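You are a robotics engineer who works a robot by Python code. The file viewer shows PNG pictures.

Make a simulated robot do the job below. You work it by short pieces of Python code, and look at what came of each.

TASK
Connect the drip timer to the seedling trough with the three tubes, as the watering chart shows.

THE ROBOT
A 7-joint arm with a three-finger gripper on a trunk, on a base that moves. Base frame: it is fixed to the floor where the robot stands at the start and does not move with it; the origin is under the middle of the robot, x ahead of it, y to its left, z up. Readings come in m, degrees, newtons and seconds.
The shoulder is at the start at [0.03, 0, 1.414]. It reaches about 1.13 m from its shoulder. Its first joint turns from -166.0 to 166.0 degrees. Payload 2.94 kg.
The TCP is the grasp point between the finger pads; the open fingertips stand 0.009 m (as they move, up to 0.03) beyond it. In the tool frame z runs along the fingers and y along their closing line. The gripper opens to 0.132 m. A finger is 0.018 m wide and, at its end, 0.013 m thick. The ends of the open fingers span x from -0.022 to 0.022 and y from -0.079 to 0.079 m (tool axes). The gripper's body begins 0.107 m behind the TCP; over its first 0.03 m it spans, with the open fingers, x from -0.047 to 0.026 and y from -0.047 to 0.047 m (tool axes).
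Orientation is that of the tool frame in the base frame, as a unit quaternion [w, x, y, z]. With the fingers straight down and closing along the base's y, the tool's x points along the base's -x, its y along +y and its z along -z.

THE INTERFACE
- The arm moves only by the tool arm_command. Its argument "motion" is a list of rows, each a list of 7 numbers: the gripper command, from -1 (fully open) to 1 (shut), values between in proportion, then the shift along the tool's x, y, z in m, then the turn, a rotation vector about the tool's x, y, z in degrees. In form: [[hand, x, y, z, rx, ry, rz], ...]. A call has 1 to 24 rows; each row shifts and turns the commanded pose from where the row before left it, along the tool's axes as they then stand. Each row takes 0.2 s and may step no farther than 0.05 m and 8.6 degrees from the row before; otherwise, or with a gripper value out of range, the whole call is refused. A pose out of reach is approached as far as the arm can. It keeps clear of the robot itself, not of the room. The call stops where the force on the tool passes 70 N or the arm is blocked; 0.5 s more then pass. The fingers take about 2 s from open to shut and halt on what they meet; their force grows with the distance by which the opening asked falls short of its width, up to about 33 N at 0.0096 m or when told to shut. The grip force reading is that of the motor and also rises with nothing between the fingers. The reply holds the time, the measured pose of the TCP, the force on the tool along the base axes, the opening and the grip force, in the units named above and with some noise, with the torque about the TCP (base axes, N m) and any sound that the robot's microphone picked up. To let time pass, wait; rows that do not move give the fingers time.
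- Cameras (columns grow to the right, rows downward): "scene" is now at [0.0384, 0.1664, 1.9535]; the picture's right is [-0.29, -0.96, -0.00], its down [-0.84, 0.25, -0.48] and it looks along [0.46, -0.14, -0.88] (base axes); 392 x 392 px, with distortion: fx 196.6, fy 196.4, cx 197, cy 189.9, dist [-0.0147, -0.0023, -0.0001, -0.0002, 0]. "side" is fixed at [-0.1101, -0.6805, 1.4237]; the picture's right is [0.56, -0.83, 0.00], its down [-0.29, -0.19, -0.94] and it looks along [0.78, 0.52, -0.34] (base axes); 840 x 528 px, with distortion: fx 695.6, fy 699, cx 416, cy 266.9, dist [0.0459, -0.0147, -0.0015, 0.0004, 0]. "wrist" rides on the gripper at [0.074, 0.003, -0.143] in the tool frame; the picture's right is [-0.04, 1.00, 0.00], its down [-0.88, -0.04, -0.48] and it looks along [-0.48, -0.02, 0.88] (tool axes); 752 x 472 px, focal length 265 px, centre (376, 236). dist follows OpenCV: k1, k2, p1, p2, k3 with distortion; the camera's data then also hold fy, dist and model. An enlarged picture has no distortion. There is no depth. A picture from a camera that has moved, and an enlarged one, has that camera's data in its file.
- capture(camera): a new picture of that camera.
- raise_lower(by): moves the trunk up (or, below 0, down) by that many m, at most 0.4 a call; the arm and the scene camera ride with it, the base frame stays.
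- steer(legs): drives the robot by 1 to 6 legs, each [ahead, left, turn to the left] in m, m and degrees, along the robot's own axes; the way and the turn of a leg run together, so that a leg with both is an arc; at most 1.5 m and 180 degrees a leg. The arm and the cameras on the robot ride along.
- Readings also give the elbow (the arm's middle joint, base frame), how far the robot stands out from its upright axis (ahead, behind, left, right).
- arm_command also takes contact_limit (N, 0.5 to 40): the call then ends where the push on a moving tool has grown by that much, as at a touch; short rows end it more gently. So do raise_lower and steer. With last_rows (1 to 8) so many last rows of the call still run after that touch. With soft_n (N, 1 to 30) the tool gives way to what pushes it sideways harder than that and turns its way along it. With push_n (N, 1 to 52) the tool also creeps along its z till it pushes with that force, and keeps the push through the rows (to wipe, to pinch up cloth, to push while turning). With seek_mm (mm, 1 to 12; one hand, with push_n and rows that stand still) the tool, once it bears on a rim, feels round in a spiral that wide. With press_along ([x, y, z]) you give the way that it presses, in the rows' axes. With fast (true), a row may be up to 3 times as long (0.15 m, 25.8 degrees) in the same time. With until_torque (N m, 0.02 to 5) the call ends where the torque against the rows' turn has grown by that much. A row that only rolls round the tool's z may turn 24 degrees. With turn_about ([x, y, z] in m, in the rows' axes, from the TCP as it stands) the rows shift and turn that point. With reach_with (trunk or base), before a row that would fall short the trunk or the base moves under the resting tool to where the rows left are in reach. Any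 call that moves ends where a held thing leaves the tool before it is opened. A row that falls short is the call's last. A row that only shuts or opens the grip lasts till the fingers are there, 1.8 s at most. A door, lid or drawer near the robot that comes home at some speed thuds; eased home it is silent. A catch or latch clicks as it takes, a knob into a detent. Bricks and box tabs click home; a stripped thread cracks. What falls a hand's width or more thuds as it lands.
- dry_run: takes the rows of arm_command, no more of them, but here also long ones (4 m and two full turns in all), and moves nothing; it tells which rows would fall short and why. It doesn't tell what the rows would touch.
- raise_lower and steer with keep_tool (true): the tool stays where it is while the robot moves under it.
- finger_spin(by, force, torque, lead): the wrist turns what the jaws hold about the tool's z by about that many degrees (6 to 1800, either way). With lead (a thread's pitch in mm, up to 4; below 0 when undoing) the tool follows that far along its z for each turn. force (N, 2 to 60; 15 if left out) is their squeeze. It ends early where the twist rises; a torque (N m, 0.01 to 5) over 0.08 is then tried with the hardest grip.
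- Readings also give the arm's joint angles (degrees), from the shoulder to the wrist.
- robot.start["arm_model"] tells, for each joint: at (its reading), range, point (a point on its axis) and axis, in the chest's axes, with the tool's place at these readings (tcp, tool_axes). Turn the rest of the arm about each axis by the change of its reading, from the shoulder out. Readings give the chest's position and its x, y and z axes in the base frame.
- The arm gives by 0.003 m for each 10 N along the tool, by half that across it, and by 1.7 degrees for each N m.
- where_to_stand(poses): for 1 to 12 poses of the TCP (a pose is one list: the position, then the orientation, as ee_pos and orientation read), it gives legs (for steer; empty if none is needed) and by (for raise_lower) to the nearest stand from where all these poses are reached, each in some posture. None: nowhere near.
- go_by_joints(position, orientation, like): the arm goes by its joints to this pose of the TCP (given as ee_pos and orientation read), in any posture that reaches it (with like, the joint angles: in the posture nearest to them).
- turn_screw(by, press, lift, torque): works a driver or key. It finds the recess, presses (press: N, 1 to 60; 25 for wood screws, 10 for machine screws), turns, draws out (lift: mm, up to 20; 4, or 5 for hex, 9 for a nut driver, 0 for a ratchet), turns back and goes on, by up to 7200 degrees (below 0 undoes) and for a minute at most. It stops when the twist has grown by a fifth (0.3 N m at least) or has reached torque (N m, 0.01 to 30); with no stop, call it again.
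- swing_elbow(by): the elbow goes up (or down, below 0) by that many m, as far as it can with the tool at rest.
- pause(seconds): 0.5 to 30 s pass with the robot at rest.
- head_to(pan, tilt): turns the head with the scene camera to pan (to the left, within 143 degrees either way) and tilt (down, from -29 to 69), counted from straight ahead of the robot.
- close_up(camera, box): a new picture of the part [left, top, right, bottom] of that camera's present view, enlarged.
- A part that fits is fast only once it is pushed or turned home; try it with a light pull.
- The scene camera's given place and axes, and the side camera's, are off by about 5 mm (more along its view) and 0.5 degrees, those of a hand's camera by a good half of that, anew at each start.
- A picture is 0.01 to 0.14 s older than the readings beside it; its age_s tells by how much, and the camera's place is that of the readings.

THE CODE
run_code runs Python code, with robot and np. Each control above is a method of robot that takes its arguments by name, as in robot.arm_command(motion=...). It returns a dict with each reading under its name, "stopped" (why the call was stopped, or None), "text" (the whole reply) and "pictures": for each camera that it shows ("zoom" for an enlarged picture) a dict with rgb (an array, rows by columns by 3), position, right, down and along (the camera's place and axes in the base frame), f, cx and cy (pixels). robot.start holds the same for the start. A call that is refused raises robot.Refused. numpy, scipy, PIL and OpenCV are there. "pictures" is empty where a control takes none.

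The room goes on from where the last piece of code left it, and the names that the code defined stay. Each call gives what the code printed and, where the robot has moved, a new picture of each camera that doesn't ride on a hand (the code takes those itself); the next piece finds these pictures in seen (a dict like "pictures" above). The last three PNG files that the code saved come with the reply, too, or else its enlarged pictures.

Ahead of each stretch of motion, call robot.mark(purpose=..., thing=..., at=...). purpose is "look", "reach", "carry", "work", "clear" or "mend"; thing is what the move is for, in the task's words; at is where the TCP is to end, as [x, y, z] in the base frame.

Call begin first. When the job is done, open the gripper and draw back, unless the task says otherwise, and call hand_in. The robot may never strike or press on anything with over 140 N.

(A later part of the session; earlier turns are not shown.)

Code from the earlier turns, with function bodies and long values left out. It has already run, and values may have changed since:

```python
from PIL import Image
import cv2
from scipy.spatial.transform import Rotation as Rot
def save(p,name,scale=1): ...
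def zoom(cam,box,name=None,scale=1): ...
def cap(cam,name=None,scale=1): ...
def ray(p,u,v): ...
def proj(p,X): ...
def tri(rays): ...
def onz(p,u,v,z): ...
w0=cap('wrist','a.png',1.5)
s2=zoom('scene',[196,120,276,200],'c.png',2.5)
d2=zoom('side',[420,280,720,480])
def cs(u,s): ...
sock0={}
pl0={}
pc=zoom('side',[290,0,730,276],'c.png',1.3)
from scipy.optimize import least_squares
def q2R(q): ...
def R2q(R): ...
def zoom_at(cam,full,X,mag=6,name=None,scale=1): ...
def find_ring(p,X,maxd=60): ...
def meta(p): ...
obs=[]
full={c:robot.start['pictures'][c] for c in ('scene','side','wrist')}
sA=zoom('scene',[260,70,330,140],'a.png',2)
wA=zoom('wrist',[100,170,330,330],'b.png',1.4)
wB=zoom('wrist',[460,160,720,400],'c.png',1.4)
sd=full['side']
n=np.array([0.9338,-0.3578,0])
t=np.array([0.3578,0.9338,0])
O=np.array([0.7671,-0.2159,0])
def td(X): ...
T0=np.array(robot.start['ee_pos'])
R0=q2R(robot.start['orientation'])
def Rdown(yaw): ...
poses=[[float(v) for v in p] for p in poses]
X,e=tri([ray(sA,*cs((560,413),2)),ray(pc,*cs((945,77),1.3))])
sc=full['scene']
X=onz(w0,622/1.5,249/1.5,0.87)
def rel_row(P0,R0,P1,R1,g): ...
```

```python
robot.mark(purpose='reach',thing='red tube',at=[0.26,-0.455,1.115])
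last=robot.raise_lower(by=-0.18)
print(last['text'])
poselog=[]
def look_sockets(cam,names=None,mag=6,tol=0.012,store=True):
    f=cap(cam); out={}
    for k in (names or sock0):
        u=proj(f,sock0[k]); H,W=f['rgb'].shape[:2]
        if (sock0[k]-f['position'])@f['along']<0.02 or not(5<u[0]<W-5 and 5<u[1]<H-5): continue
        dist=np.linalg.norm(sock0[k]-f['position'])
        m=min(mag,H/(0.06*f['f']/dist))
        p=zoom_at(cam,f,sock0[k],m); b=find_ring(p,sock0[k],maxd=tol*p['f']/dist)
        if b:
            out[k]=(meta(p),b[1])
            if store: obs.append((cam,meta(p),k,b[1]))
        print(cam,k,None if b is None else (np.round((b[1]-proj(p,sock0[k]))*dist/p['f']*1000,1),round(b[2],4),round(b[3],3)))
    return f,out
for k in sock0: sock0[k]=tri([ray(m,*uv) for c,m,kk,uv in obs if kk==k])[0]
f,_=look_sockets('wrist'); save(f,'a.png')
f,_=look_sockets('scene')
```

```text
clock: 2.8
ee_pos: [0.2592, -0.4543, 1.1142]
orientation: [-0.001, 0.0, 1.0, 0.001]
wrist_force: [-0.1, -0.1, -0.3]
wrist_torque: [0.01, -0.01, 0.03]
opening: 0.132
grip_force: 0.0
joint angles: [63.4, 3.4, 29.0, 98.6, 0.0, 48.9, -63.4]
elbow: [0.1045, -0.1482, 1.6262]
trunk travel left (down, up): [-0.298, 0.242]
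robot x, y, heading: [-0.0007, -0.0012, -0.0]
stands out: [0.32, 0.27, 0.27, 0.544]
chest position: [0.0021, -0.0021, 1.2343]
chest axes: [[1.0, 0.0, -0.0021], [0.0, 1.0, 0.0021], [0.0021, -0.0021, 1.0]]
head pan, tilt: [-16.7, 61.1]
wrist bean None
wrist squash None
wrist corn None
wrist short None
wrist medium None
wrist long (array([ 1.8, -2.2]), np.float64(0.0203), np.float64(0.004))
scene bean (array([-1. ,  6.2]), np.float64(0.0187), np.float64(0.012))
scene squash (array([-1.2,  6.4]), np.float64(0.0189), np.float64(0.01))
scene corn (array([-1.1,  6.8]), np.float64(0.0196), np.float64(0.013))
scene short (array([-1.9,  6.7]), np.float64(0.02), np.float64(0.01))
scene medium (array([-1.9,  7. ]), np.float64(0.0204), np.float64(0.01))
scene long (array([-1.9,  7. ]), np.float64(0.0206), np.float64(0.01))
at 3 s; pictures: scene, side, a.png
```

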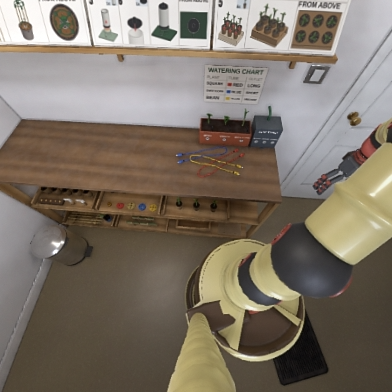

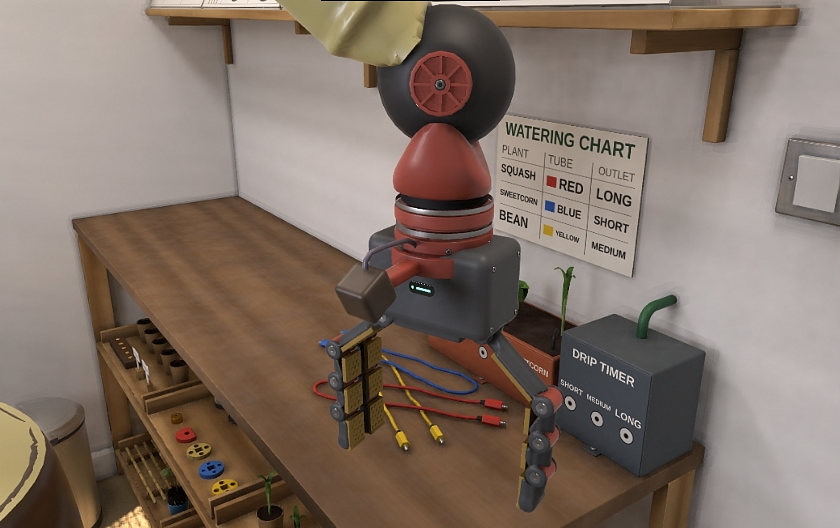

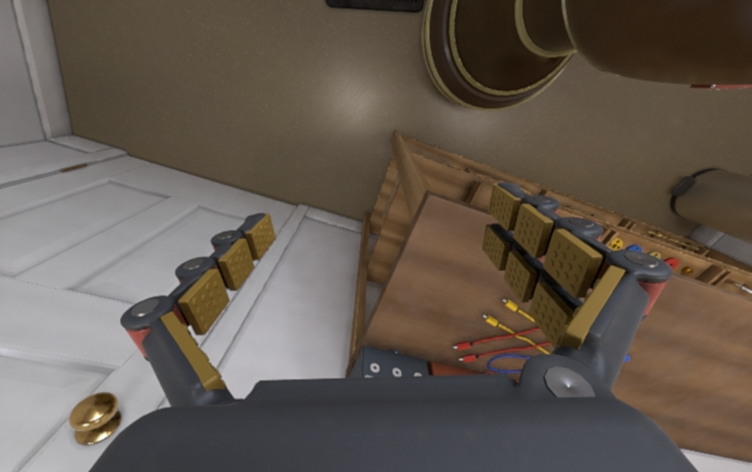

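```python
rs=[robot.capture(camera='wrist') for i in range(6)]
print(rs[0].keys())
for r in rs: print(r.get('clock'),r.get('ee_pos'),r.get('orientation'),r['pictures']['wrist']['position'],r['pictures']['wrist']['along'])
CAL={c:np.zeros(6) for c in ('wrist','scene','side')}
def corr(cam,m,x=None):
    x=CAL[cam] if x is None else x
    M=np.array([m['right'],m['down'],m['along']]).T
    U,_,Vt=np.linalg.svd(M);M=U@Vt
    M2=M@Rot.from_rotvec(x[3:6]).as_matrix()
    q=dict(m); q['position']=np.array(m['position'])+M@x[:3]; q['right'],q['down'],q['along']=M2.T
    return q
def cmask(rgb,col):
    im=cv2.GaussianBlur(rgb.astype(np.float32),(0,0),0.8)+1; r,g,b=im[...,0],im[...,1],im[...,2]
    if col=='r': return (r-1.75*g)/(r+g+b+15)>0.09
    if col=='y': return ((g-2.0*b)/(r+g+b+15)>0.075)&(g>0.62*r)
    if col=='b': return (b-1.3*r)/(r+g+b+15)>0.07
def hexpts(C,yaw,pitch,roll,L,Rr):
    R=Rot.from_euler('ZYX',[yaw,-pitch,roll],degrees=True).as_matrix()
    a=np.radians(np.arange(6)*60)
    P=np.array([[s*L/2,Rr*np.cos(k),Rr*np.sin(k)] for s in(-1,1) for k in a])
    return C+P@R.T
def projN(p,X):
    d=X-p['position']; z=d@p['along']; return np.c_[p['cx']+p['f']*(d@p['right'])/z,p['cy']+p['f']*(d@p['down'])/z]
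def sdist(uv,pts):
    h=cv2.convexHull(uv.astype(np.float32),returnPoints=False)[:,0]; V=uv[h]; E=np.roll(V,-1,0)-V
    N=np.c_[E[:,1],-E[:,0]]/np.linalg.norm(E,axis=1)[:,None]
    if ((V.mean(0)-V[0])@N[0])>0: N=-N
    return (np.einsum('pkj,kj->pk',pts[:,None,:]-V[None],N)).max(1)
def plug_contour(cam,p,col,C):
    q=corr(cam,p); m=cmask(p['rgb'],col).astype(np.uint8)
    s=q['f']/((C-q['position'])@q['along']); k=max(3,int(0.0075*s))|1
    core=cv2.morphologyEx(m,cv2.MORPH_OPEN,cv2.getStructuringElement(cv2.MORPH_ELLIPSE,(k,k)))
    nl,lab,st,cen=cv2.connectedComponentsWithStats(core); u=proj(q,C)
    if nl<2: return None
    i=1+np.argmin(np.linalg.norm(cen[1:]-u,axis=1))
    k2=max(3,int(0.005*s))|1
    mm=(m&cv2.dilate((lab==i).astype(np.uint8),np.ones((k2,k2),np.uint8)))
    c=max(cv2.findContours(mm,cv2.RETR_EXTERNAL,cv2.CHAIN_APPROX_NONE)[0],key=len)[:,0,:].astype(float)
    return c,s
def fit_plug(views,col,C,yaw,L=0.025,Rr=0.0085,freedim=False,z=None,name=None):
    data=[]
    for cam,p in views:
        c=plug_contour(cam,p,col,C)
        if c: data.append((corr(cam,p),c[0][::max(1,len(c[0])//150)],c[1],p))
    def un(x): return hexpts(np.array([x[0],x[1],x[2] if z is None else z]),x[3]*1000,0,0,x[4] if freedim else L,x[5] if freedim else Rr)
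    def f(x):
        P=un(x); return np.concatenate([(sdist(projN(q,P),c)+0.5)/s*1000 for q,c,s,_ in data])
    x0=np.r_[C,yaw/1000,L,Rr]
    r=least_squares(f,x0,loss='soft_l1',f_scale=0.3,x_scale=0.001,diff_step=None,jac='3-point')
    r=least_squares(f,r.x,loss='cauchy',f_scale=0.2,x_scale=0.001,jac='3-point')
    x=r.x
    if name:
        ims=[]
        for q,c,s,p in data:
            uv=projN(q,un(x)); u=uv.mean(0); h=0.028*s; K=400/(2*h)
            A=np.array([[K,0,-(u[0]-h)*K],[0,K,-(u[1]-h)*K]]); im=cv2.warpAffine(p['rgb'],A,(400,400),flags=cv2.INTER_CUBIC)
            w=uv*K+A[:,2]
            for i in range(6):
                for a,b in((i,(i+1)%6),(6+i,6+(i+1)%6),(i,i+6)): cv2.line(im,tuple(np.round(w[a]*16).astype(int).tolist()),tuple(np.round(w[b]*16).astype(int).tolist()),(0,255,0),1,cv2.LINE_AA,4)
            for pt in c*K+A[:,2]: cv2.circle(im,tuple(np.round(pt).astype(int).tolist()),1,(255,255,255),-1)
            ims.append(im)
        Image.fromarray(np.hstack(ims)).save(name)
    return np.array([x[0],x[1],x[2] if z is None else z]),x[3]*1000,x[4],x[5],float(np.median(np.abs(f(x))))
SK=list(sock0)
def BA(extra=None):
    keys=sorted({(c,tuple(np.round(m['position'],3)),tuple(np.round(m['along'],2))) for c,m,k,uv in obs})
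    idx=[keys.index((c,tuple(np.round(m['position'],3)),tuple(np.round(m['along'],2)))) for c,m,k,uv in obs]
    cams=['wrist','scene','side']; sig={'wrist':[.002]*3+[.0035]*3,'scene':[.004,.004,.007]+[.007]*3,'side':[.004,.004,.007]+[.007]*3}
    def f(x):
        S=dict(zip(SK,x[18:36].reshape(6,3))); V=x[36:].reshape(-1,6); res=[]
        for i,c in enumerate(cams): res+=list(x[6*i:6*i+6]/sig[c])
        for j,kk in enumerate(keys):
            sg={'wrist':[.0003]*3+[.0008]*3,'scene':[.0005]*3+[.001]*3,'side':[1e-5]*6}[kk[0]]
            res+=list(V[j]/sg)
        for (c,m,k,uv),j in zip(obs,idx):
            i=cams.index(c); q=corr(c,m,x[6*i:6*i+6]+V[j])
            res+=list((proj(q,S[k])-uv)/(0.4 if c!='side' else 0.6))
        Z=x[18:36].reshape(6,3)[:,2]; res+=list((Z[:3]-Z[:3].mean())/0.0001)+list((Z[3:]-Z[3:].mean())/0.0001)+[(Z[:3].mean()-Z[3:].mean())/0.0005]
        if extra: res+=list(extra(x))
        return np.array(res)
    x0=np.r_[CAL['wrist'],CAL['scene'],CAL['side'],np.ravel([sock0[k] for k in SK]),np.zeros(6*len(keys))]
    r=least_squares(f,x0,loss='soft_l1',f_scale=2,x_scale=0.001)
    x=r.x; sd_=np.sqrt(np.diag(np.linalg.inv(r.jac.T@r.jac)))
    for i,c in enumerate(cams): CAL[c]=x[6*i:6*i+6]; print(c,np.round(CAL[c][:3]*1000,1),np.round(np.degrees(CAL[c][3:]),2),'+-',np.round(sd_[6*i:6*i+3]*1000,1))
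    for i,k in enumerate(SK): sock0[k]=x[18+3*i:21+3*i]; print(k,sock0[k],np.round(sd_[18+3*i:21+3*i]*1000,1))
    print('cost',r.cost,len(r.fun))
BA()
PL={}
for k,(a,b) in pl0.items():
    u=(a-b)/np.linalg.norm(a-b); PL[k]=(b+u*0.0125,np.degrees(np.arctan2(u[1],u[0])))
fs=cap('side');fc=cap('scene');fw=cap('wrist')
for k,nm in (('r1','a.png'),('r2','b.png'),('y1','c.png')):
    C,yaw=PL[k]
    v=[('side',zoom_at('side',fs,C)),('scene',zoom_at('scene',fc,C)),('wrist',zoom_at('wrist',fw,C))]
    print(k,fit_plug(v,k[0],C,yaw,freedim=True,name=nm))
```

```text
dict_keys(['stopped', 'text', 'taken', 'pictures'])
None None None [ 0.1863 -0.4514  1.258 ] [ 0.4729 -0.0197 -0.8809]
None None None [ 0.1863 -0.4514  1.258 ] [ 0.4729 -0.0197 -0.8809]
None None None [ 0.1863 -0.4514  1.258 ] [ 0.4729 -0.0197 -0.8809]
None None None [ 0.1863 -0.4514  1.258 ] [ 0.4729 -0.0197 -0.8809]
None None None [ 0.1863 -0.4514  1.258 ] [ 0.4729 -0.0197 -0.8809]
None None None [ 0.1863 -0.4514  1.258 ] [ 0.4729 -0.0197 -0.8809]
wrist [-0.7  0.2  0.6] [ 0.14 -0.19 -0.01] +- [1.9 1.9 1.9]
scene [ -3.1   0.  -10.4] [ 0.13 -0.26 -0.31] +- [3.9 3.6 5.3]
side [-0.4  1.  -2.4] [-0.2  -0.01  0.07] +- [3.4 3.5 3.2]
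bean [ 0.8165 -0.1187  0.907 ] [4.9 3.3 3.3]
squash [ 0.7807 -0.2121  0.907 ] [4.6 3.  3.3]
corn [ 0.7447 -0.3056  0.907 ] [4.4 2.8 3.3]
short [ 0.7137 -0.3869  0.9069] [4.2 2.7 3.3]
medium [ 0.6964 -0.4319  0.9069] [4.2 2.7 3.3]
long [ 0.6792 -0.4769  0.9069] [4.1 2.7 3.3]
cost 5.104929036237961 105
r1 (array([ 0.7139, -0.2685,  0.8631]), np.float64(-78.05657274494772), np.float64(0.026167564814355462), np.float64(0.007034305447635258), 0.31655253900760993)
r2 (array([ 0.6718, -0.2864,  0.8637]), np.float64(-76.67300327329697), np.float64(0.02589311027061817), np.float64(0.0070920840606701575), 0.2741119583709801)
y1 (array([ 0.5992, -0.2386,  0.8659]), np.float64(-128.7918887881791), np.float64(0.02150283188135581), np.float64(0.0069896247375601525), 0.2978925277652594)
at 3 s; pictures: a.png, b.png, c.png
```

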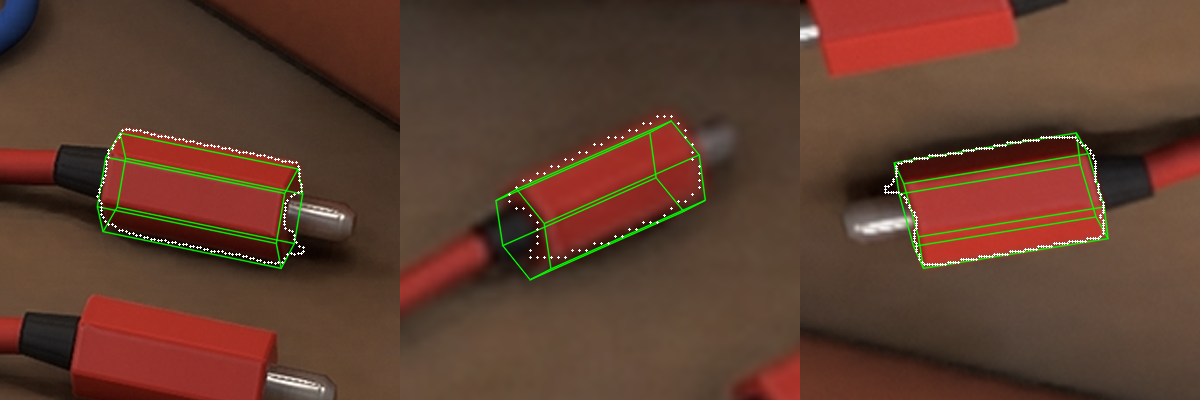

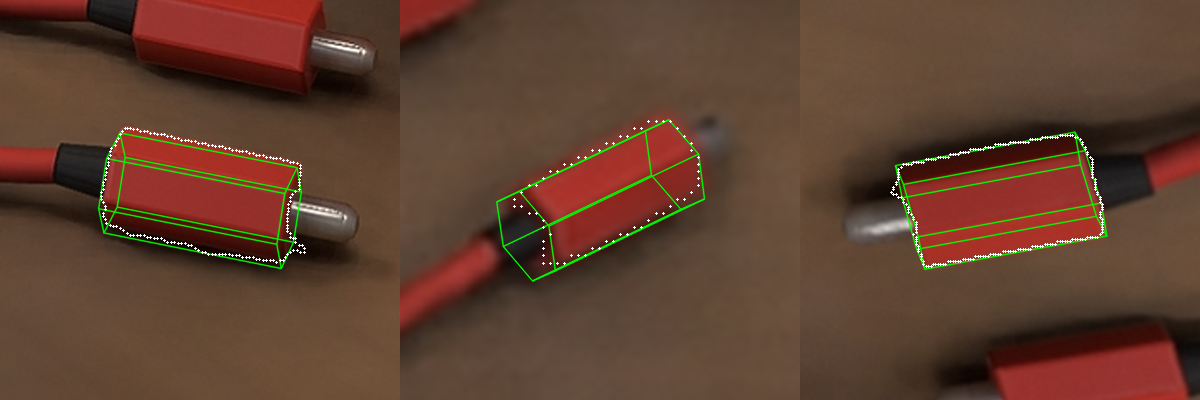

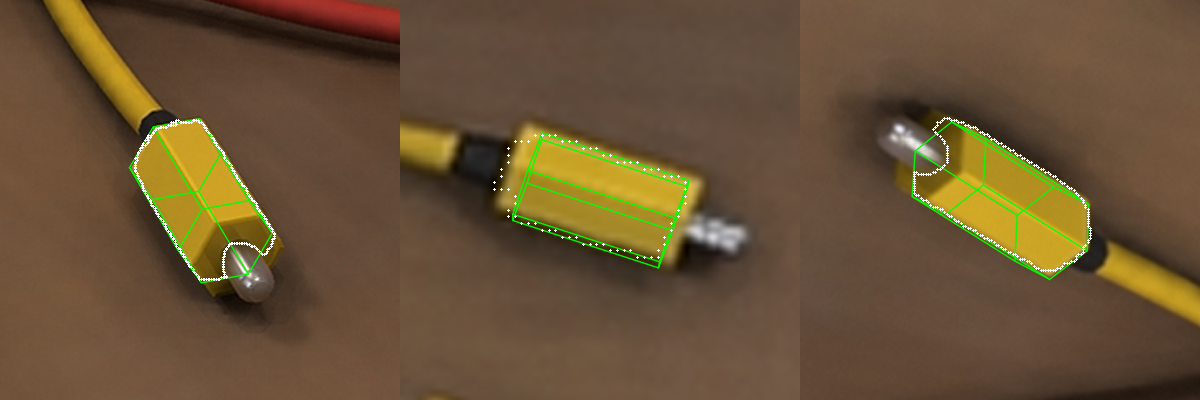

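```python
from scipy.spatial.transform import Slerp
from scipy.interpolate import CubicSpline, PchipInterpolator
TILT=4.0
def Rh(yaw,tilt=TILT):  # fingers down, leaning so that the tips point a little toward the pin
    return Rdown(yaw)@Rot.from_euler('y',-tilt,degrees=True).as_matrix()
print(Rh(0)[:,2])
def gw(w): return float(np.clip(1-2*w/0.132,-1,1))
def cur(): return np.array(last['ee_pos'],float),q2R(last['orientation'])
def show(r): print({k:r.get(k) for k in('clock','ee_pos','orientation','wrist_force','wrist_torque','opening','grip_force','joint angles','stopped')}); [print(l) for l in r['text'].split('\n') if l.split(':')[0] not in('clock','ee_pos','orientation','wrist_force','wrist_torque','opening','grip_force','joint angles','elbow','trunk travel left (down, up)','robot x, y, heading','stands out','chest position','chest axes','head pan, tilt')]
def path_rows(wps,g,vmax=0.04,wmax=7.5,start=None,nmin=2):
    P0,R0=start or cur()
    Ps=[P0]+[np.array(w[0],float) for w in wps]; Rs=[R0]+[w[1] for w in wps]
    rv=[np.zeros(3)]
    for R in Rs[1:]: rv.append(Rot.from_matrix(R@R0.T).as_rotvec())
    s=[0]
    for i in range(1,len(Ps)): s.append(s[-1]+max(np.linalg.norm(Ps[i]-Ps[i-1])/vmax,np.degrees(np.linalg.norm(rv[i]-rv[i-1]))/wmax,0.05))
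    s=np.array(s); fp=PchipInterpolator(s,np.array(Ps)); fr=PchipInterpolator(s,np.array(rv))
    N=max(nmin,int(np.ceil(s[-1]))+1)
    while True:
        w=np.minimum(1,np.minimum(np.arange(1,N+1),np.arange(N,0,-1))/2.5); u=np.r_[0,np.cumsum(w)]/w.sum()*s[-1]
        PP=fp(u); RR=[Rot.from_rotvec(v).as_matrix()@R0 for v in fr(u)]
        rows=[rel_row(PP[i],RR[i],PP[i+1],RR[i+1],g if np.isscalar(g) else g((i+1)/N)) for i in range(N)]
        A=np.array(rows)
        if np.linalg.norm(A[:,1:4],axis=1).max()<min(0.049,vmax*1.25) and np.linalg.norm(A[:,4:],axis=1).max()<8.5: return rows
        N+=1
def go(wps,g,vmax=0.04,wmax=7.5,nmin=2,**kw):
    global last
    rows=path_rows(wps,g,vmax,wmax,nmin=nmin)
    for i in range(0,len(rows),24):
        last=robot.arm_command(motion=rows[i:i+24],**kw)
        if last['stopped']: break
    print('rows',len(rows),'err mm',np.round((cur()[0]-wps[-1][0])*1000,1),'deg',np.round(np.degrees(Rot.from_matrix(cur()[1]@wps[-1][1].T).as_rotvec()),2)); show(last); return last
def fdir(yaw): return np.array([np.cos(np.radians(yaw)),np.sin(np.radians(yaw)),0])
C=np.array([0.668,-0.2875,0.868]);yaw=-76
H=C-0.012*fdir(yaw); H[2]=0.955
robot.mark(purpose='reach',thing='red tube',at=[float(H[0]),float(H[1]),0.89])
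go([(np.array([0.55,-0.33,1.04]),Rh(-58,3)),(H,Rh(yaw))],gw(0.032))
fw,_=look_sockets('wrist',tol=0.02); save(fw,'a.png',1.5)
```

```text
[ 0.0698  0.     -0.9976]
rows 13 err mm [-0.1 -1.2  0.7] deg [0.08 0.01 0.06]
{'clock': 6.6, 'ee_pos': [0.665, -0.2771, 0.9557], 'orientation': [0.027, 0.615, 0.788, -0.021], 'wrist_force': [0.9, 0.5, -0.2], 'wrist_torque': [-0.02, 0.02, -0.03], 'opening': 0.0321, 'grip_force': 0.0, 'joint angles': [22.4, 35.4, 27.6, 70.6, -4.4, 43.9, 56.6], 'stopped': None}
joints allow a turn about the tool's z of: [110.0, -230.0]
wrist squash (array([10.4, -0.7]), np.float64(0.0256), np.float64(0.003))
wrist corn None
wrist short (array([4.2, 2.5]), np.float64(0.0206), np.float64(0.003))
wrist medium (array([3.7, 3. ]), np.float64(0.0215), np.float64(0.005))
wrist long (array([3.2, 3.4]), np.float64(0.0223), np.float64(0.005))
at 7 s; pictures: scene, side, a.png
```

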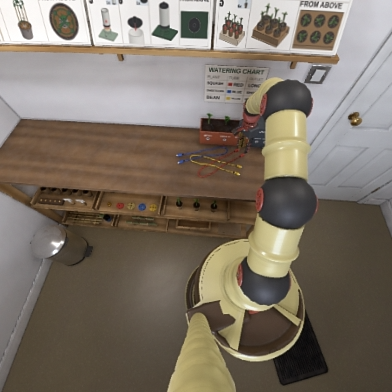

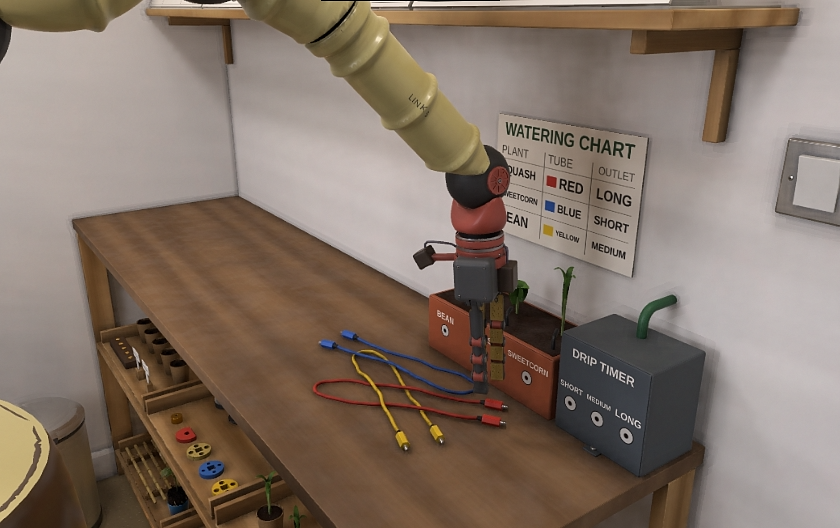

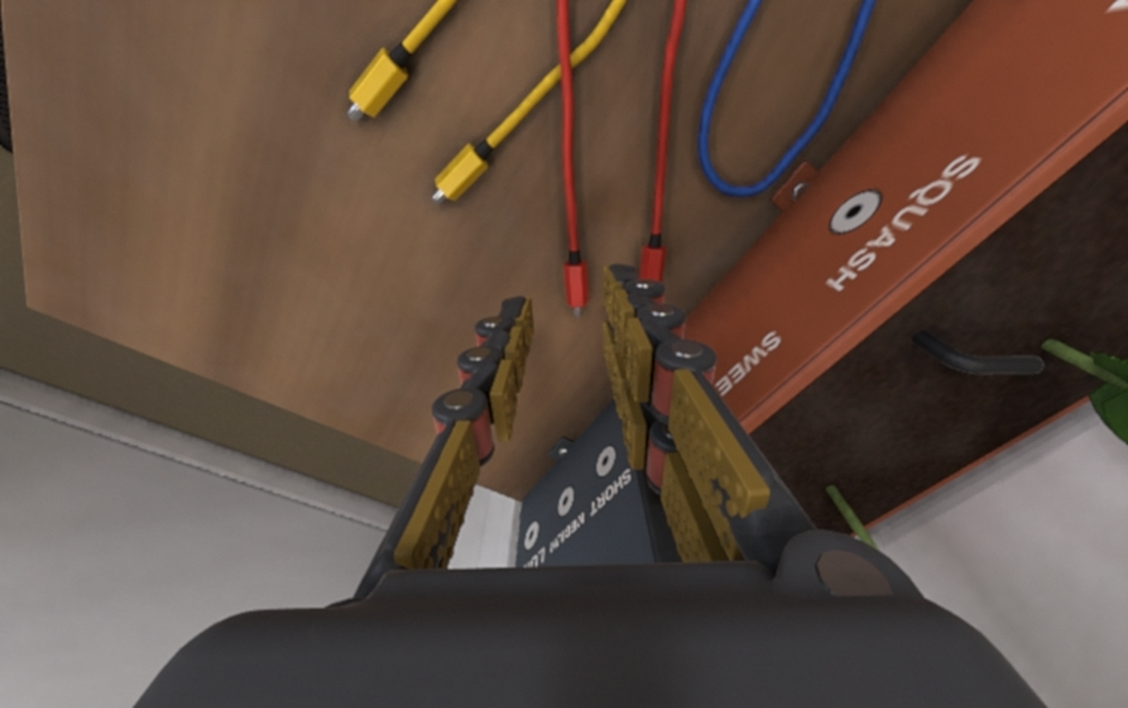

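```python
def proj_ring(q,X,r=0.0102):
    M=np.array([q['right'],q['down'],q['along']]); Xc=M@(X-q['position']); a=M@t; b=M@np.array([0,0,1.])
    c=Xc*Xc[2]-r*r*(a*a[2]+b*b[2]); return np.array([q['cx']+q['f']*c[0]/c[2],q['cy']+q['f']*c[1]/c[2]])
def BA(extra=None,quiet=False):
    kf=lambda c,m:(c,tuple(np.round(m['position'],3)),tuple(np.round(m['along'],2)))
    keys=sorted({kf(c,m) for c,m,k,uv in obs}); idx=[keys.index(kf(c,m)) for c,m,k,uv in obs]
    cams=['wrist','scene','side']; sig={'wrist':[.002]*3+[.0035]*3,'scene':[.004,.004,.007]+[.007]*3,'side':[.004,.004,.007]+[.007]*3}
    def f(x):
        S=dict(zip(SK,x[18:36].reshape(6,3))); V=x[36:].reshape(-1,6); res=[]
        for i,c in enumerate(cams): res+=list(x[6*i:6*i+6]/sig[c])
        for j,kk in enumerate(keys):
            sg={'wrist':[.0003]*3+[.001]*3,'scene':[.0005]*3+[.001]*3,'side':[1e-5]*6}[kk[0]]
            res+=list(V[j]/sg)
        for (c,m,k,uv),j in zip(obs,idx):
            i=cams.index(c); q=corr(c,m,x[6*i:6*i+6]+V[j])
            res+=list((proj_ring(q,S[k])-uv)/(0.4 if c!='side' else 0.6))
        Z=x[18:36].reshape(6,3)[:,2]; res+=list((Z[:3]-Z[:3].mean())/0.0001)+list((Z[3:]-Z[3:].mean())/0.0001)+[(Z[:3].mean()-Z[3:].mean())/0.0005]
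        if extra: res+=list(extra(x))
        return np.array(res)
    x0=np.r_[CAL['wrist'],CAL['scene'],CAL['side'],np.ravel([sock0[k] for k in SK]),np.zeros(6*len(keys))]
    r=least_squares(f,x0,loss='soft_l1',f_scale=2,x_scale=0.001)
    x=r.x; sd_=np.sqrt(np.diag(np.linalg.inv(r.jac.T@r.jac)))
    for i,c in enumerate(cams): CAL[c]=x[6*i:6*i+6]; print(c,np.round(CAL[c][:3]*1000,1),np.round(np.degrees(CAL[c][3:]),2),'+-',np.round(sd_[6*i:6*i+3]*1000,1))
    for i,k in enumerate(SK): sock0[k]=x[18+3*i:21+3*i]; print(k,sock0[k],np.round(sd_[18+3*i:21+3*i]*1000,1))
    print('cost',r.cost,len(r.fun))
BA()
fs=cap('side')
for k in ('r2','y1','y2'):
    C,yaw=PL[k]; C=C+[0.006,0.002,-0.008]
    v=[('side',zoom_at('side',fs,C)),('wrist',zoom_at('wrist',fw,C))]
    print(k,fit_plug(v,k[0],C,yaw,freedim=True,name='a.png' if k=='r2' else None))
P,R=cur()
wz=zoom_at('wrist',fw,P+R@[0,0,0.025],5,'b.png',1.4)
sz=zoom_at('side',fs,P+R@[0,0,0.025],5,'c.png',1.3)
```

```text
wrist [-1.7  1.1  1.4] [-0.16 -0.04  0.02] +- [1.4 1.6 1.9]
scene [ -3.2  -0.8 -12.7] [ 0.29 -0.3  -0.19] +- [3.8 3.6 4.4]
side [0.1 0.2 0.4] [-0.02  0.05  0.03] +- [3.3 3.4 2.5]
bean [ 0.8188 -0.119   0.9115] [1.7 1.6 2.2]
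squash [ 0.7827 -0.2123  0.9115] [1.4 1.4 2.2]
corn [ 0.7464 -0.3057  0.9115] [1.2 1.1 2.2]
short [ 0.7151 -0.3868  0.9115] [1.  1.  2.2]
medium [ 0.6978 -0.4317  0.9115] [0.9 0.9 2.2]
long [ 0.6804 -0.4764  0.9115] [0.9 0.8 2.2]
cost 7.725149324796399 119
r2 (array([ 0.6746, -0.2865,  0.8688]), np.float64(-74.246304458), np.float64(0.025914075949247852), np.float64(0.006973180414026282), 0.16598392528463426)
y1 (array([ 0.6029, -0.239 ,  0.8681]), np.float64(-128.4440266300505), np.float64(0.025794529495265266), np.float64(0.0069573595939050265), 0.11810034123792022)
y2 (array([ 0.5626, -0.2081,  0.8686]), np.float64(-129.5036648990955), np.float64(0.02603760342217558), np.float64(0.006988073257581078), 0.21952501477030956)
at 7 s; pictures: a.png, b.png, c.png
```

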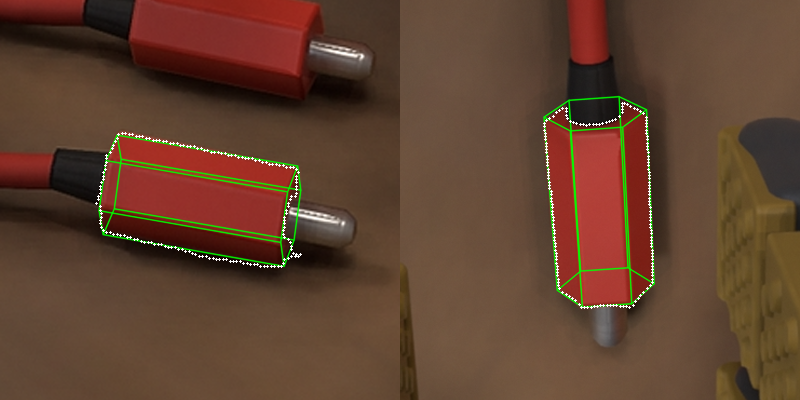

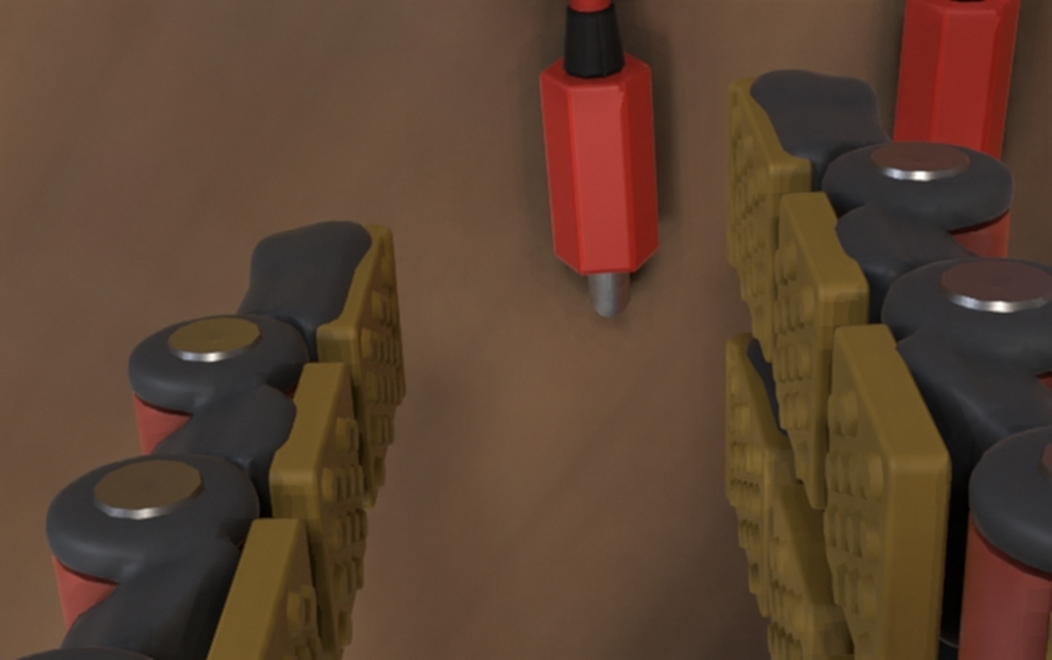

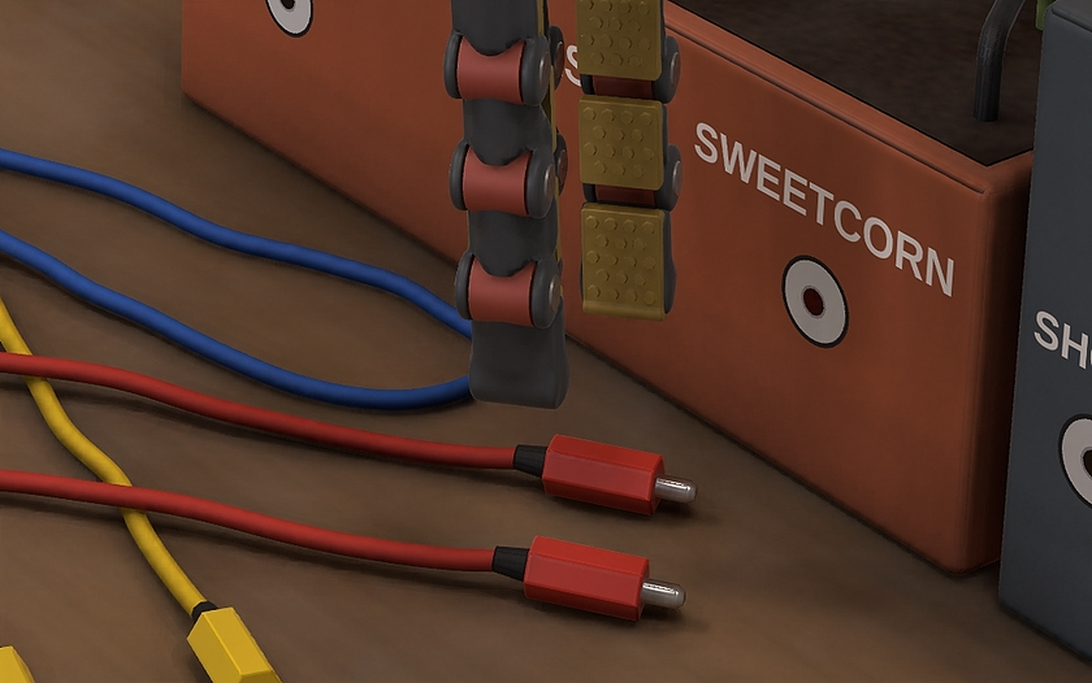

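```python
qw=corr('wrist',wz);qs=corr('side',sz)
def totool(X): P,R=cur(); return R.T@(X-P)
def on_tool_plane(q,uv,ax,val):
    P,R=cur(); o,d=ray(q,*uv); o=R.T@(o-P); d=R.T@d; return o+d*(val-o[ax])/d[ax]
X,e=tri([ray(qw,*cs((728,339),1.4)),ray(qs,*cs((581,312),1.3))]);print('front finger pad tip, rear corner',totool(X),e)
print('front finger tip corners by side',on_tool_plane(qs,cs((581,312),1.3),1,0.016),on_tool_plane(qs,cs((664,321),1.3),1,0.016))
print('thumb tip by side',on_tool_plane(qs,cs((472,401),1.3),1,-0.025),on_tool_plane(qs,cs((557,409),1.3),1,-0.025))
for nm,uv in (('rear f',(731,82)),('front f',(728,339)),('thumb',(391,229)),('thumb front',(405,392)),('front f front',(728,498))):
    print(nm,on_tool_plane(qw,cs(uv,1.4),2,0.028))
PINL=0.009
X,e=tri([ray(qw,*cs((609,317),1.4)),ray(qs,*cs((686,597),1.3))]);print('pin tip',X,e)
LP,RP=0.026,0.007
v=[('side',zoom_at('side',fs,X)),('wrist',zoom_at('wrist',fw,X))]
C,yaw,_,_,e=fit_plug(v,'r',np.array([0.6746,-0.2865,0.8688]),-75,LP,RP);print(C,yaw,e,(X-C)@fdir(yaw),totool(C))
print('pin tip on axis by side',[ (onz(qs,*cs(uv,1.3),C[2])-C)@fdir(yaw) for uv in((686,597),(644,590))])
```

```text
front finger pad tip, rear corner [-0.0037  0.0179  0.0264] [0.0002891010413409225, 0.00028910104134108593]
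front finger tip corners by side [-0.0039  0.016   0.0256] [-0.0226  0.016   0.0256]
thumb tip by side [ 0.0098 -0.025   0.0272] [-0.0089 -0.025   0.0267]
rear f [0.0217 0.0183 0.028 ]
front f [-0.0047  0.0181  0.028 ]
thumb [ 0.0085 -0.0148  0.028 ]
thumb front [-0.0092 -0.0149  0.028 ]
front f front [-0.023   0.0182  0.028 ]
pin tip [ 0.6805 -0.3083  0.8688] [3.058530134498975e-05, 3.058530134498411e-05]
[ 0.6746 -0.2865  0.8688] -74.30955403230705 0.17527778683596384 0.022590017431069833 [-0.0055  0.007   0.0875]
pin tip on axis by side [np.float64(0.022569569103353608), np.float64(0.013140628032909428)]
at 7 s; pictures: 101_zoom.png, 102_zoom.png
```

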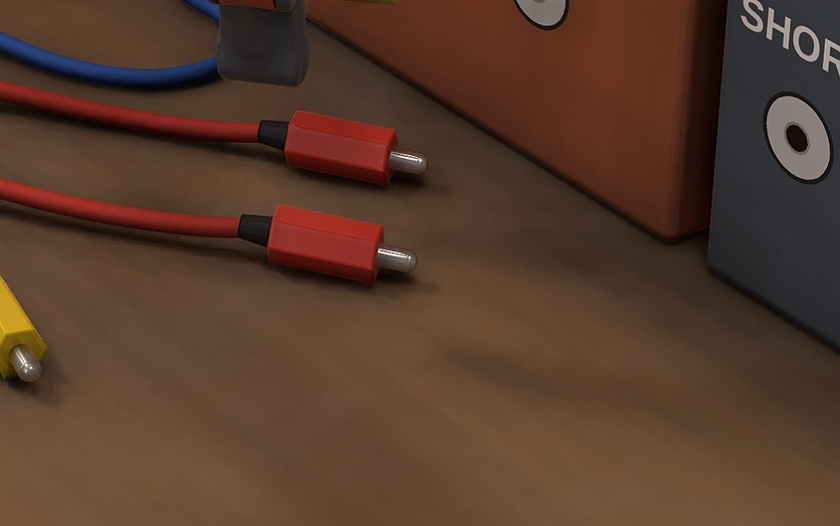

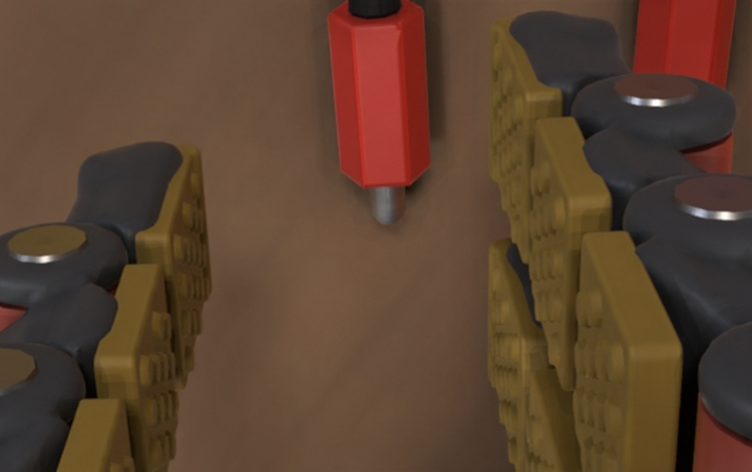

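```python
ZT=0.0285
P,R=cur()
fobs=[('wrist',meta(wz),cs(uv,1.4),P+R@np.array(x)) for uv,x in (((731,82),(0.0222,0.016,ZT)),((728,339),(-0.0038,0.016,ZT)),((391,229),(0.0092,-0.016,ZT)),((405,392),(-0.0092,-0.016,ZT)),((728,498),(-0.0222,0.016,ZT)))]
fobs+=[('side',meta(sz),cs(uv,1.3),P+R@np.array(x)) for uv,x in (((581,312),(-0.0038,0.016,ZT)),((664,321),(-0.0222,0.016,ZT)))]
def extra(x):
    res=[]
    for c,m,uv,X in fobs:
        i=['wrist','scene','side'].index(c); q=corr(c,m,x[6*i:6*i+6]); res+=list((proj(q,X)-uv)/(3.0 if c=='wrist' else 1.5))
    return res
BA(extra)
def frame():
    global n,t,O
    A=np.array([sock0[k] for k in SK]); O=sock0['squash'].copy(); O[2]=0
    a=sock0['bean']-sock0['corn']; b=sock0['short']-sock0['long']; c=sock0['bean']-sock0['long']
    print('normal yaws',[round(np.degrees(np.arctan2(v[1],v[0]))-90,2) for v in(a,b,c)])
    c[2]=0;t=c/np.linalg.norm(c); n=np.array([t[1],-t[0],0])
frame()
C,yaw,_,_,e=fit_plug(v,'r',C,-75,LP,RP);print(C,yaw,e,totool(C))
ZP=C[2]; ZTAB=ZP-0.00606; print('table',ZTAB)
TILT=3.0
def grasp_pose(C,yaw,clear=0.0003,front=0.0235,tilt=3.0):
    R=Rh(yaw,tilt); s=np.sin(np.radians(tilt)); c=np.cos(np.radians(tilt))
    zT=ZTAB+clear+0.029*c+0.022*s           # rear fingertip corner just over the bench
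    F=C+fdir(yaw)*LP/2                       # front of the body
    zz=(zT-ZP+front*s)/c                     # its z in the tool frame
    P=F-R@np.array([-front,0,zz]); P[2]=zT
    return P,R
G,RG=grasp_pose(C,yaw); print(G,RG.T@(C-G))
robot.mark(purpose='reach',thing='red tube',at=G.tolist())
go([(G+[0,0,0.025],RG),(G,RG)],gw(0.032),vmax=0.02)
fw,_=look_sockets('wrist');fs=cap('side')
wz2=zoom_at('wrist',fw,C,5,'b.png',1.2); sz2=zoom_at('side',fs,C,6,'c.png',1.2)
print(fit_plug([('wrist',wz2)],'r',C,yaw,LP,RP,z=ZP))
```

```text
wrist [-3.7  0.3  3.7] [-0.11  0.04 -0.08] +- [0.4 0.4 0.7]
scene [-2.6 -0.5 -9.8] [ 0.21 -0.26 -0.25] +- [3.7 3.6 3.3]
side [0.8 0.9 0. ] [-0.12 -0.    0.05] +- [3.  3.2 1.7]
bean [ 0.8169 -0.1197  0.9093] [0.9 0.6 0.5]
squash [ 0.781  -0.2129  0.9093] [0.7 0.5 0.5]
corn [ 0.745  -0.3063  0.9093] [0.6 0.4 0.5]
short [ 0.7138 -0.3873  0.9093] [0.4 0.3 0.5]
medium [ 0.6966 -0.4322  0.9093] [0.5 0.3 0.5]
long [ 0.6793 -0.4769  0.9093] [0.5 0.3 0.5]
cost 12.500325988842373 133
normal yaws [np.float64(-21.07), np.float64(-21.05), np.float64(-21.06)]
[ 0.673  -0.2871  0.8667] -74.22370365975867 0.1800219812382657 [-0.0055  0.0053  0.0896]
table 0.860667885863989
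[ 0.6698 -0.2757  0.8911] [-0.0105  0.      0.0249]
rows 5 err mm [-1.  -0.8  1.2] deg [-0.26 -0.11  0.  ]
{'clock': 8.2, 'ee_pos': [0.6688, -0.2765, 0.8923], 'orientation': [0.023, 0.603, 0.797, -0.017], 'wrist_force': [-0.3, -0.3, -0.1], 'wrist_torque': [-0.01, 0.03, -0.02], 'opening': 0.0321, 'grip_force': 0.1, 'joint angles': [22.5, 40.8, 28.8, 68.0, -3.8, 40.0, 54.6], 'stopped': None}
joints allow a turn about the tool's z of: [110.0, -220.0]
wrist squash None
wrist corn None
wrist short None
wrist medium None
wrist long None
(array([ 0.6731, -0.2849,  0.8667]), np.float64(-73.92764030068001), np.float64(0.026), np.float64(0.007), 0.18298829625429763)
at 8 s; pictures: scene, side, b.png, c.png
```

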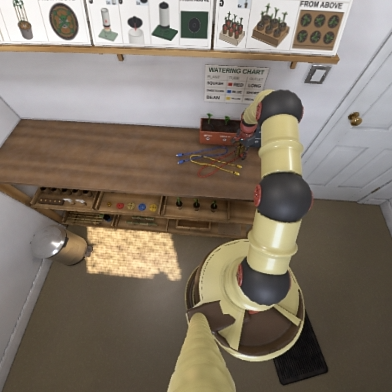

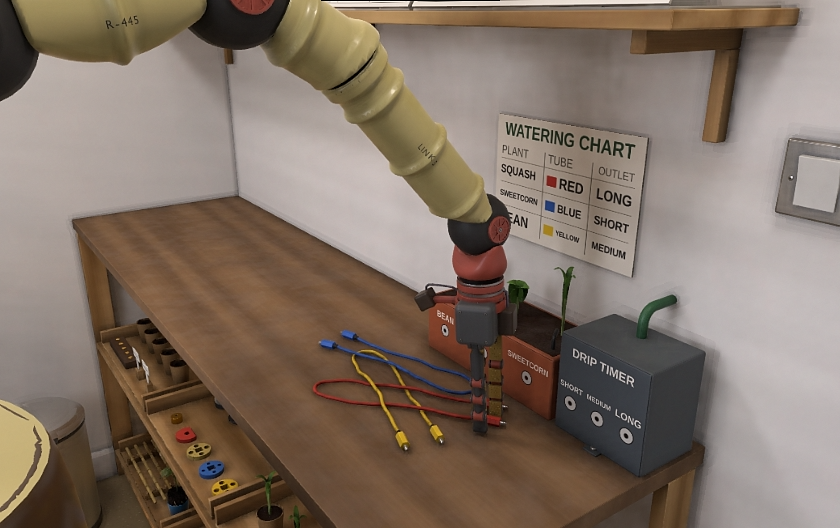

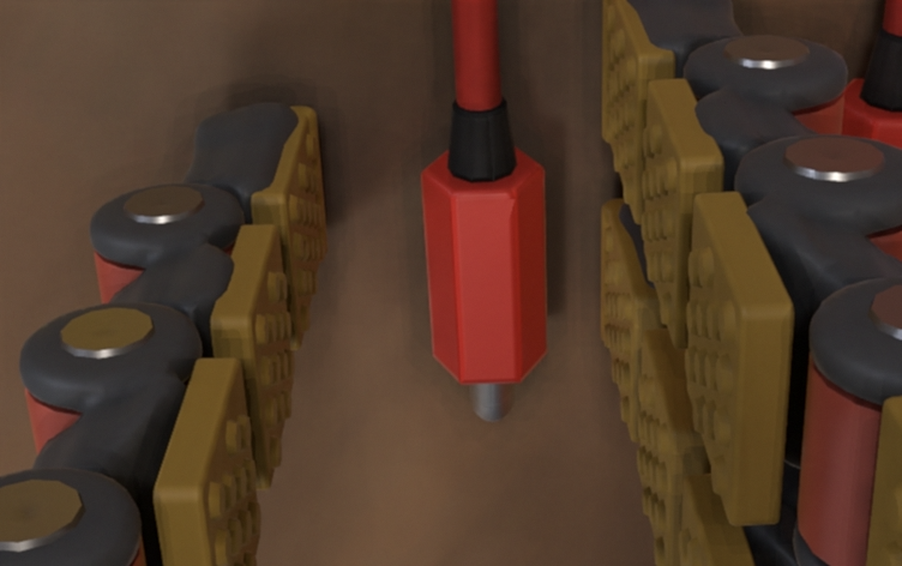

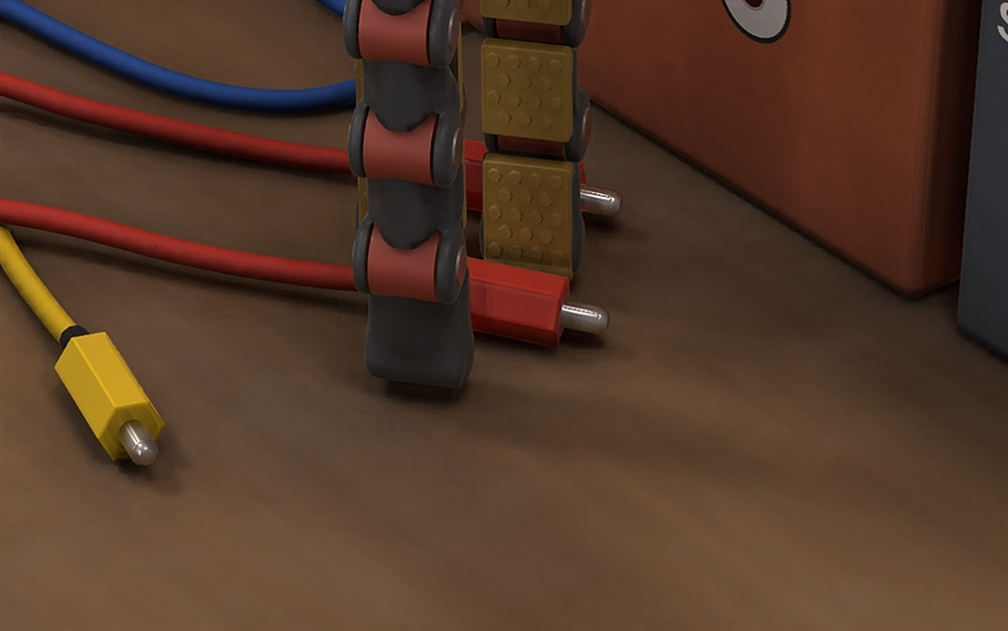

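```python
P,R=cur()
print('cam pose in tool',R.T@(fw['position']-P),R.T@fw['along'])
qs=corr('side',sz2); qw=corr('wrist',wz2)
print('thumb tip by side',on_tool_plane(qs,cs((368,380),1.2),1,-0.025),on_tool_plane(qs,cs((461,389),1.2),1,-0.025))
X,e=tri([ray(qw,*cs((491,421),1.2)),ray(qs,*cs((609,320),1.2))]);print('pin tip',X,e,totool(X))
r_=fit_plug([('wrist',wz2)],'r',C,yaw,LP,RP,name='a.png');print(r_,totool(r_[0]))
print('pin tip by side only',onz(qs,*cs((609,320),1.2),ZP))
print('finger by wrist',on_tool_plane(qw,cs((604,204),1.2),2,ZT),on_tool_plane(qw,cs((316,110),1.2),2,ZT))
```

```text
cam pose in tool [ 0.0743  0.0043 -0.1429] [-0.4741 -0.0213  0.8802]
thumb tip by side [ 0.0108 -0.025   0.0314] [-0.0079 -0.025   0.0307]
pin tip [ 0.6798 -0.308   0.8656] [0.0004534226150546076, 0.00045342261505464115] [-0.0317  0.002   0.0285]
(array([ 0.6742, -0.2884,  0.8613]), np.float64(-73.94347245245194), np.float64(0.026), np.float64(0.007), 0.08610160345178888) [-0.0111  0.0019  0.0317]
pin tip by side only [ 0.6788 -0.3088  0.8667]
finger by wrist [-0.0023  0.0157  0.0285] [ 0.0106 -0.0166  0.0285]
at 8 s; pictures: a.png
```

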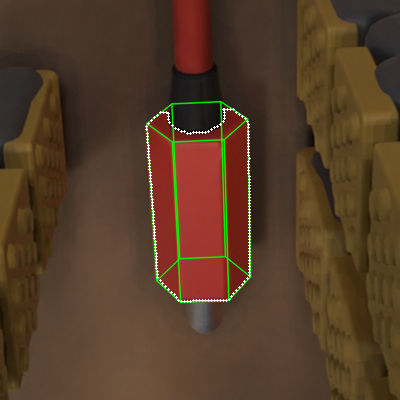

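```python
def camM(m):
    M=np.array([m['right'],m['down'],m['along']]).T; U,_,Vt=np.linalg.svd(M); return U@Vt
pairs=[(T0,R0,w0),(np.array([0.2592,-0.4543,1.1142]),q2R([-0.001,0,1,0.001]),rs[0]['pictures']['wrist']),(np.array([0.665,-0.2771,0.9557]),q2R([0.027,0.615,0.788,-0.021]),wz),(P,R,fw)]
for a,b,m in pairs: print(b.T@(m['position']-a),np.degrees(Rot.from_matrix(b.T@camM(m)).as_rotvec()))
f2=cap('wrist'); print(f2['position'],fw['position'],f2['along'],fw['along'],wz2['position'],wz2['along'])
print(robot.capture(camera='wrist')['text'])
```

```text
[ 0.0735  0.0039 -0.143 ] [-21.9818 -23.0208  90.3116]
[ 0.0732  0.0032 -0.1436] [-21.8194 -22.9005  90.3309]
[ 0.0734  0.0045 -0.1439] [-22.0043 -22.8455  90.3828]
[ 0.0743  0.0043 -0.1429] [-21.8402 -22.8424  90.5315]
[ 0.6505 -0.1961  1.0307] [ 0.6505 -0.1961  1.0307] [ 0.1224 -0.5096 -0.8517] [ 0.1224 -0.5096 -0.8517] [ 0.6505 -0.1961  1.0307] [ 0.1224 -0.5096 -0.8517]
taken
at 8 s; pictures: none, as the robot has not moved
```

```python
MP=np.array([0.0737,0.0034,-0.1432]); MR=Rot.from_matrix([b.T@camM(m) for a,b,m in pairs]).mean().as_matrix()
def pose_from(m):
    R=camM(m)@MR.T; return np.array(m['position'])-R@MP,R
def cur(): return pose_from(cap('wrist'))
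Pa,Ra=pose_from(wz); Pb,Rb=cur(); print(Pa,Pb,Pb-G)
fobs=[('wrist',meta(wz),cs(uv,1.4),Pa+Ra@np.array(x)) for uv,x in (((731,82),(0.0222,0.016,ZT)),((728,339),(-0.0038,0.016,ZT)),((391,229),(0.0092,-0.016,ZT)),((405,392),(-0.0092,-0.016,ZT)),((728,498),(-0.0222,0.016,ZT)))]
fobs+=[('side',meta(sz),cs(uv,1.3),Pa+Ra@np.array(x)) for uv,x in (((581,312),(-0.0038,0.016,ZT)),((664,321),(-0.0222,0.016,ZT)))]
BA(extra);frame()
qs=corr('side',sz2); qw=corr('wrist',wz2)
print('thumb tip by side',on_tool_plane(qs,cs((368,380),1.2),1,-0.025),on_tool_plane(qs,cs((461,389),1.2),1,-0.025))
q_=corr('side',sz)
for uv in((472,401),(557,409)):
    o,d=ray(q_,*cs(uv,1.3));o=Ra.T@(o-Pa);d=Ra.T@d;print('  before',o+d*(-0.025-o[1])/d[1])
X,e=tri([ray(qw,*cs((491,421),1.2)),ray(qs,*cs((609,320),1.2))]);print('pin tip',X,e,totool(X))
print('finger by wrist',on_tool_plane(qw,cs((604,204),1.2),2,ZT),on_tool_plane(qw,cs((316,110),1.2),2,ZT))
C,yaw,_,_,e=fit_plug(v,'r',C,-75,LP,RP);print(C,yaw,e,totool(C))
r_=fit_plug([('wrist',wz2)],'r',C,yaw,LP,RP,z=C[2]);print(r_,totool(r_[0]))
r_=fit_plug([('wrist',wz2)],'r',C,yaw,LP,RP);print(r_,totool(r_[0]))
```

```text
[ 0.6664 -0.277   0.9564] [ 0.6694 -0.2755  0.8918] [-0.0004  0.0003  0.0007]
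wrist [-2.   0.8  3.1] [-0.15 -0.06  0.02] +- [0.4 0.4 0.7]
scene [ -2.8  -0.8 -10. ] [ 0.27 -0.28 -0.18] +- [3.7 3.6 3.3]
side [0.6 0.5 1.4] [-0.08  0.06  0.08] +- [3.  3.2 1.7]
bean [ 0.8185 -0.1198  0.9102] [0.9 0.6 0.5]
squash [ 0.7824 -0.213   0.9102] [0.7 0.4 0.5]
corn [ 0.7462 -0.3063  0.9102] [0.6 0.4 0.5]
short [ 0.715  -0.3873  0.9102] [0.4 0.3 0.5]
medium [ 0.6976 -0.4321  0.9102] [0.5 0.3 0.5]
long [ 0.6803 -0.4768  0.9102] [0.5 0.3 0.5]
cost 11.51250371885519 133
normal yaws [np.float64(-21.17), np.float64(-21.17), np.float64(-21.16)]
thumb tip by side [ 0.0094 -0.025   0.0298] [-0.0093 -0.025   0.0291]
  before [ 0.0102 -0.025   0.03  ]
  before [-0.0085 -0.025   0.0296]
pin tip [ 0.6811 -0.3079  0.8665] [0.0004687163225657689, 0.0004687163225656632] [-0.0329  0.0025  0.0272]
finger by wrist [-0.004   0.0164  0.0285] [ 0.009  -0.0162  0.0285]
[ 0.6743 -0.287   0.8676] -74.3546848783549 0.18134428603605962 [-0.0111  0.0016  0.0249]
(array([ 0.6745, -0.2848,  0.8676]), np.float64(-74.06042761634556), np.float64(0.026), np.float64(0.007), 0.18412495938789014) [-0.009   0.0024  0.0248]
(array([ 0.6756, -0.2883,  0.8621]), np.float64(-74.07343817689026), np.float64(0.026), np.float64(0.007), 0.08542582078860397) [-0.0123  0.0024  0.0304]
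at 8 s; pictures: none, as the robot has not moved
```

```python
P,R=cur()
tgt=P+R@np.array([0,0.002,0])+[0,0,-0.004]
rows=[rel_row(P,R,P+R@np.array([0,0.002,0])+[0,0,-0.001],R,gw(0.032))]+[rel_row(P,R,P+np.array([0,0,-0.001]),R,gw(0.032))]*3
last=robot.arm_command(motion=rows,contact_limit=2.5);show(last);print(cur()[0],cur()[0]-P)
```

```text
{'clock': 9.5, 'ee_pos': [0.6711, -0.2743, 0.8905], 'orientation': [0.023, 0.603, 0.797, -0.016], 'wrist_force': [0.5, -0.7, 0.7], 'wrist_torque': [0.01, -0.02, 0.01], 'opening': 0.032, 'grip_force': 0.0, 'joint angles': [22.3, 41.3, 28.7, 67.6, -3.8, 40.0, 54.8], 'stopped': "stopped in row 4: the force on the tool changed by as much as was asked; the commanded pose now lies on the row's line, as far along as the tool got"}
joints allow a turn about the tool's z of: [110.0, -220.0]
stopped in row 4: the force on the tool changed by as much as was asked; the commanded pose now lies on the row's line, as far along as the tool got
[ 0.6704 -0.2741  0.8916] [ 0.001   0.0014 -0.0002]
at 10 s; pictures: scene, side
```

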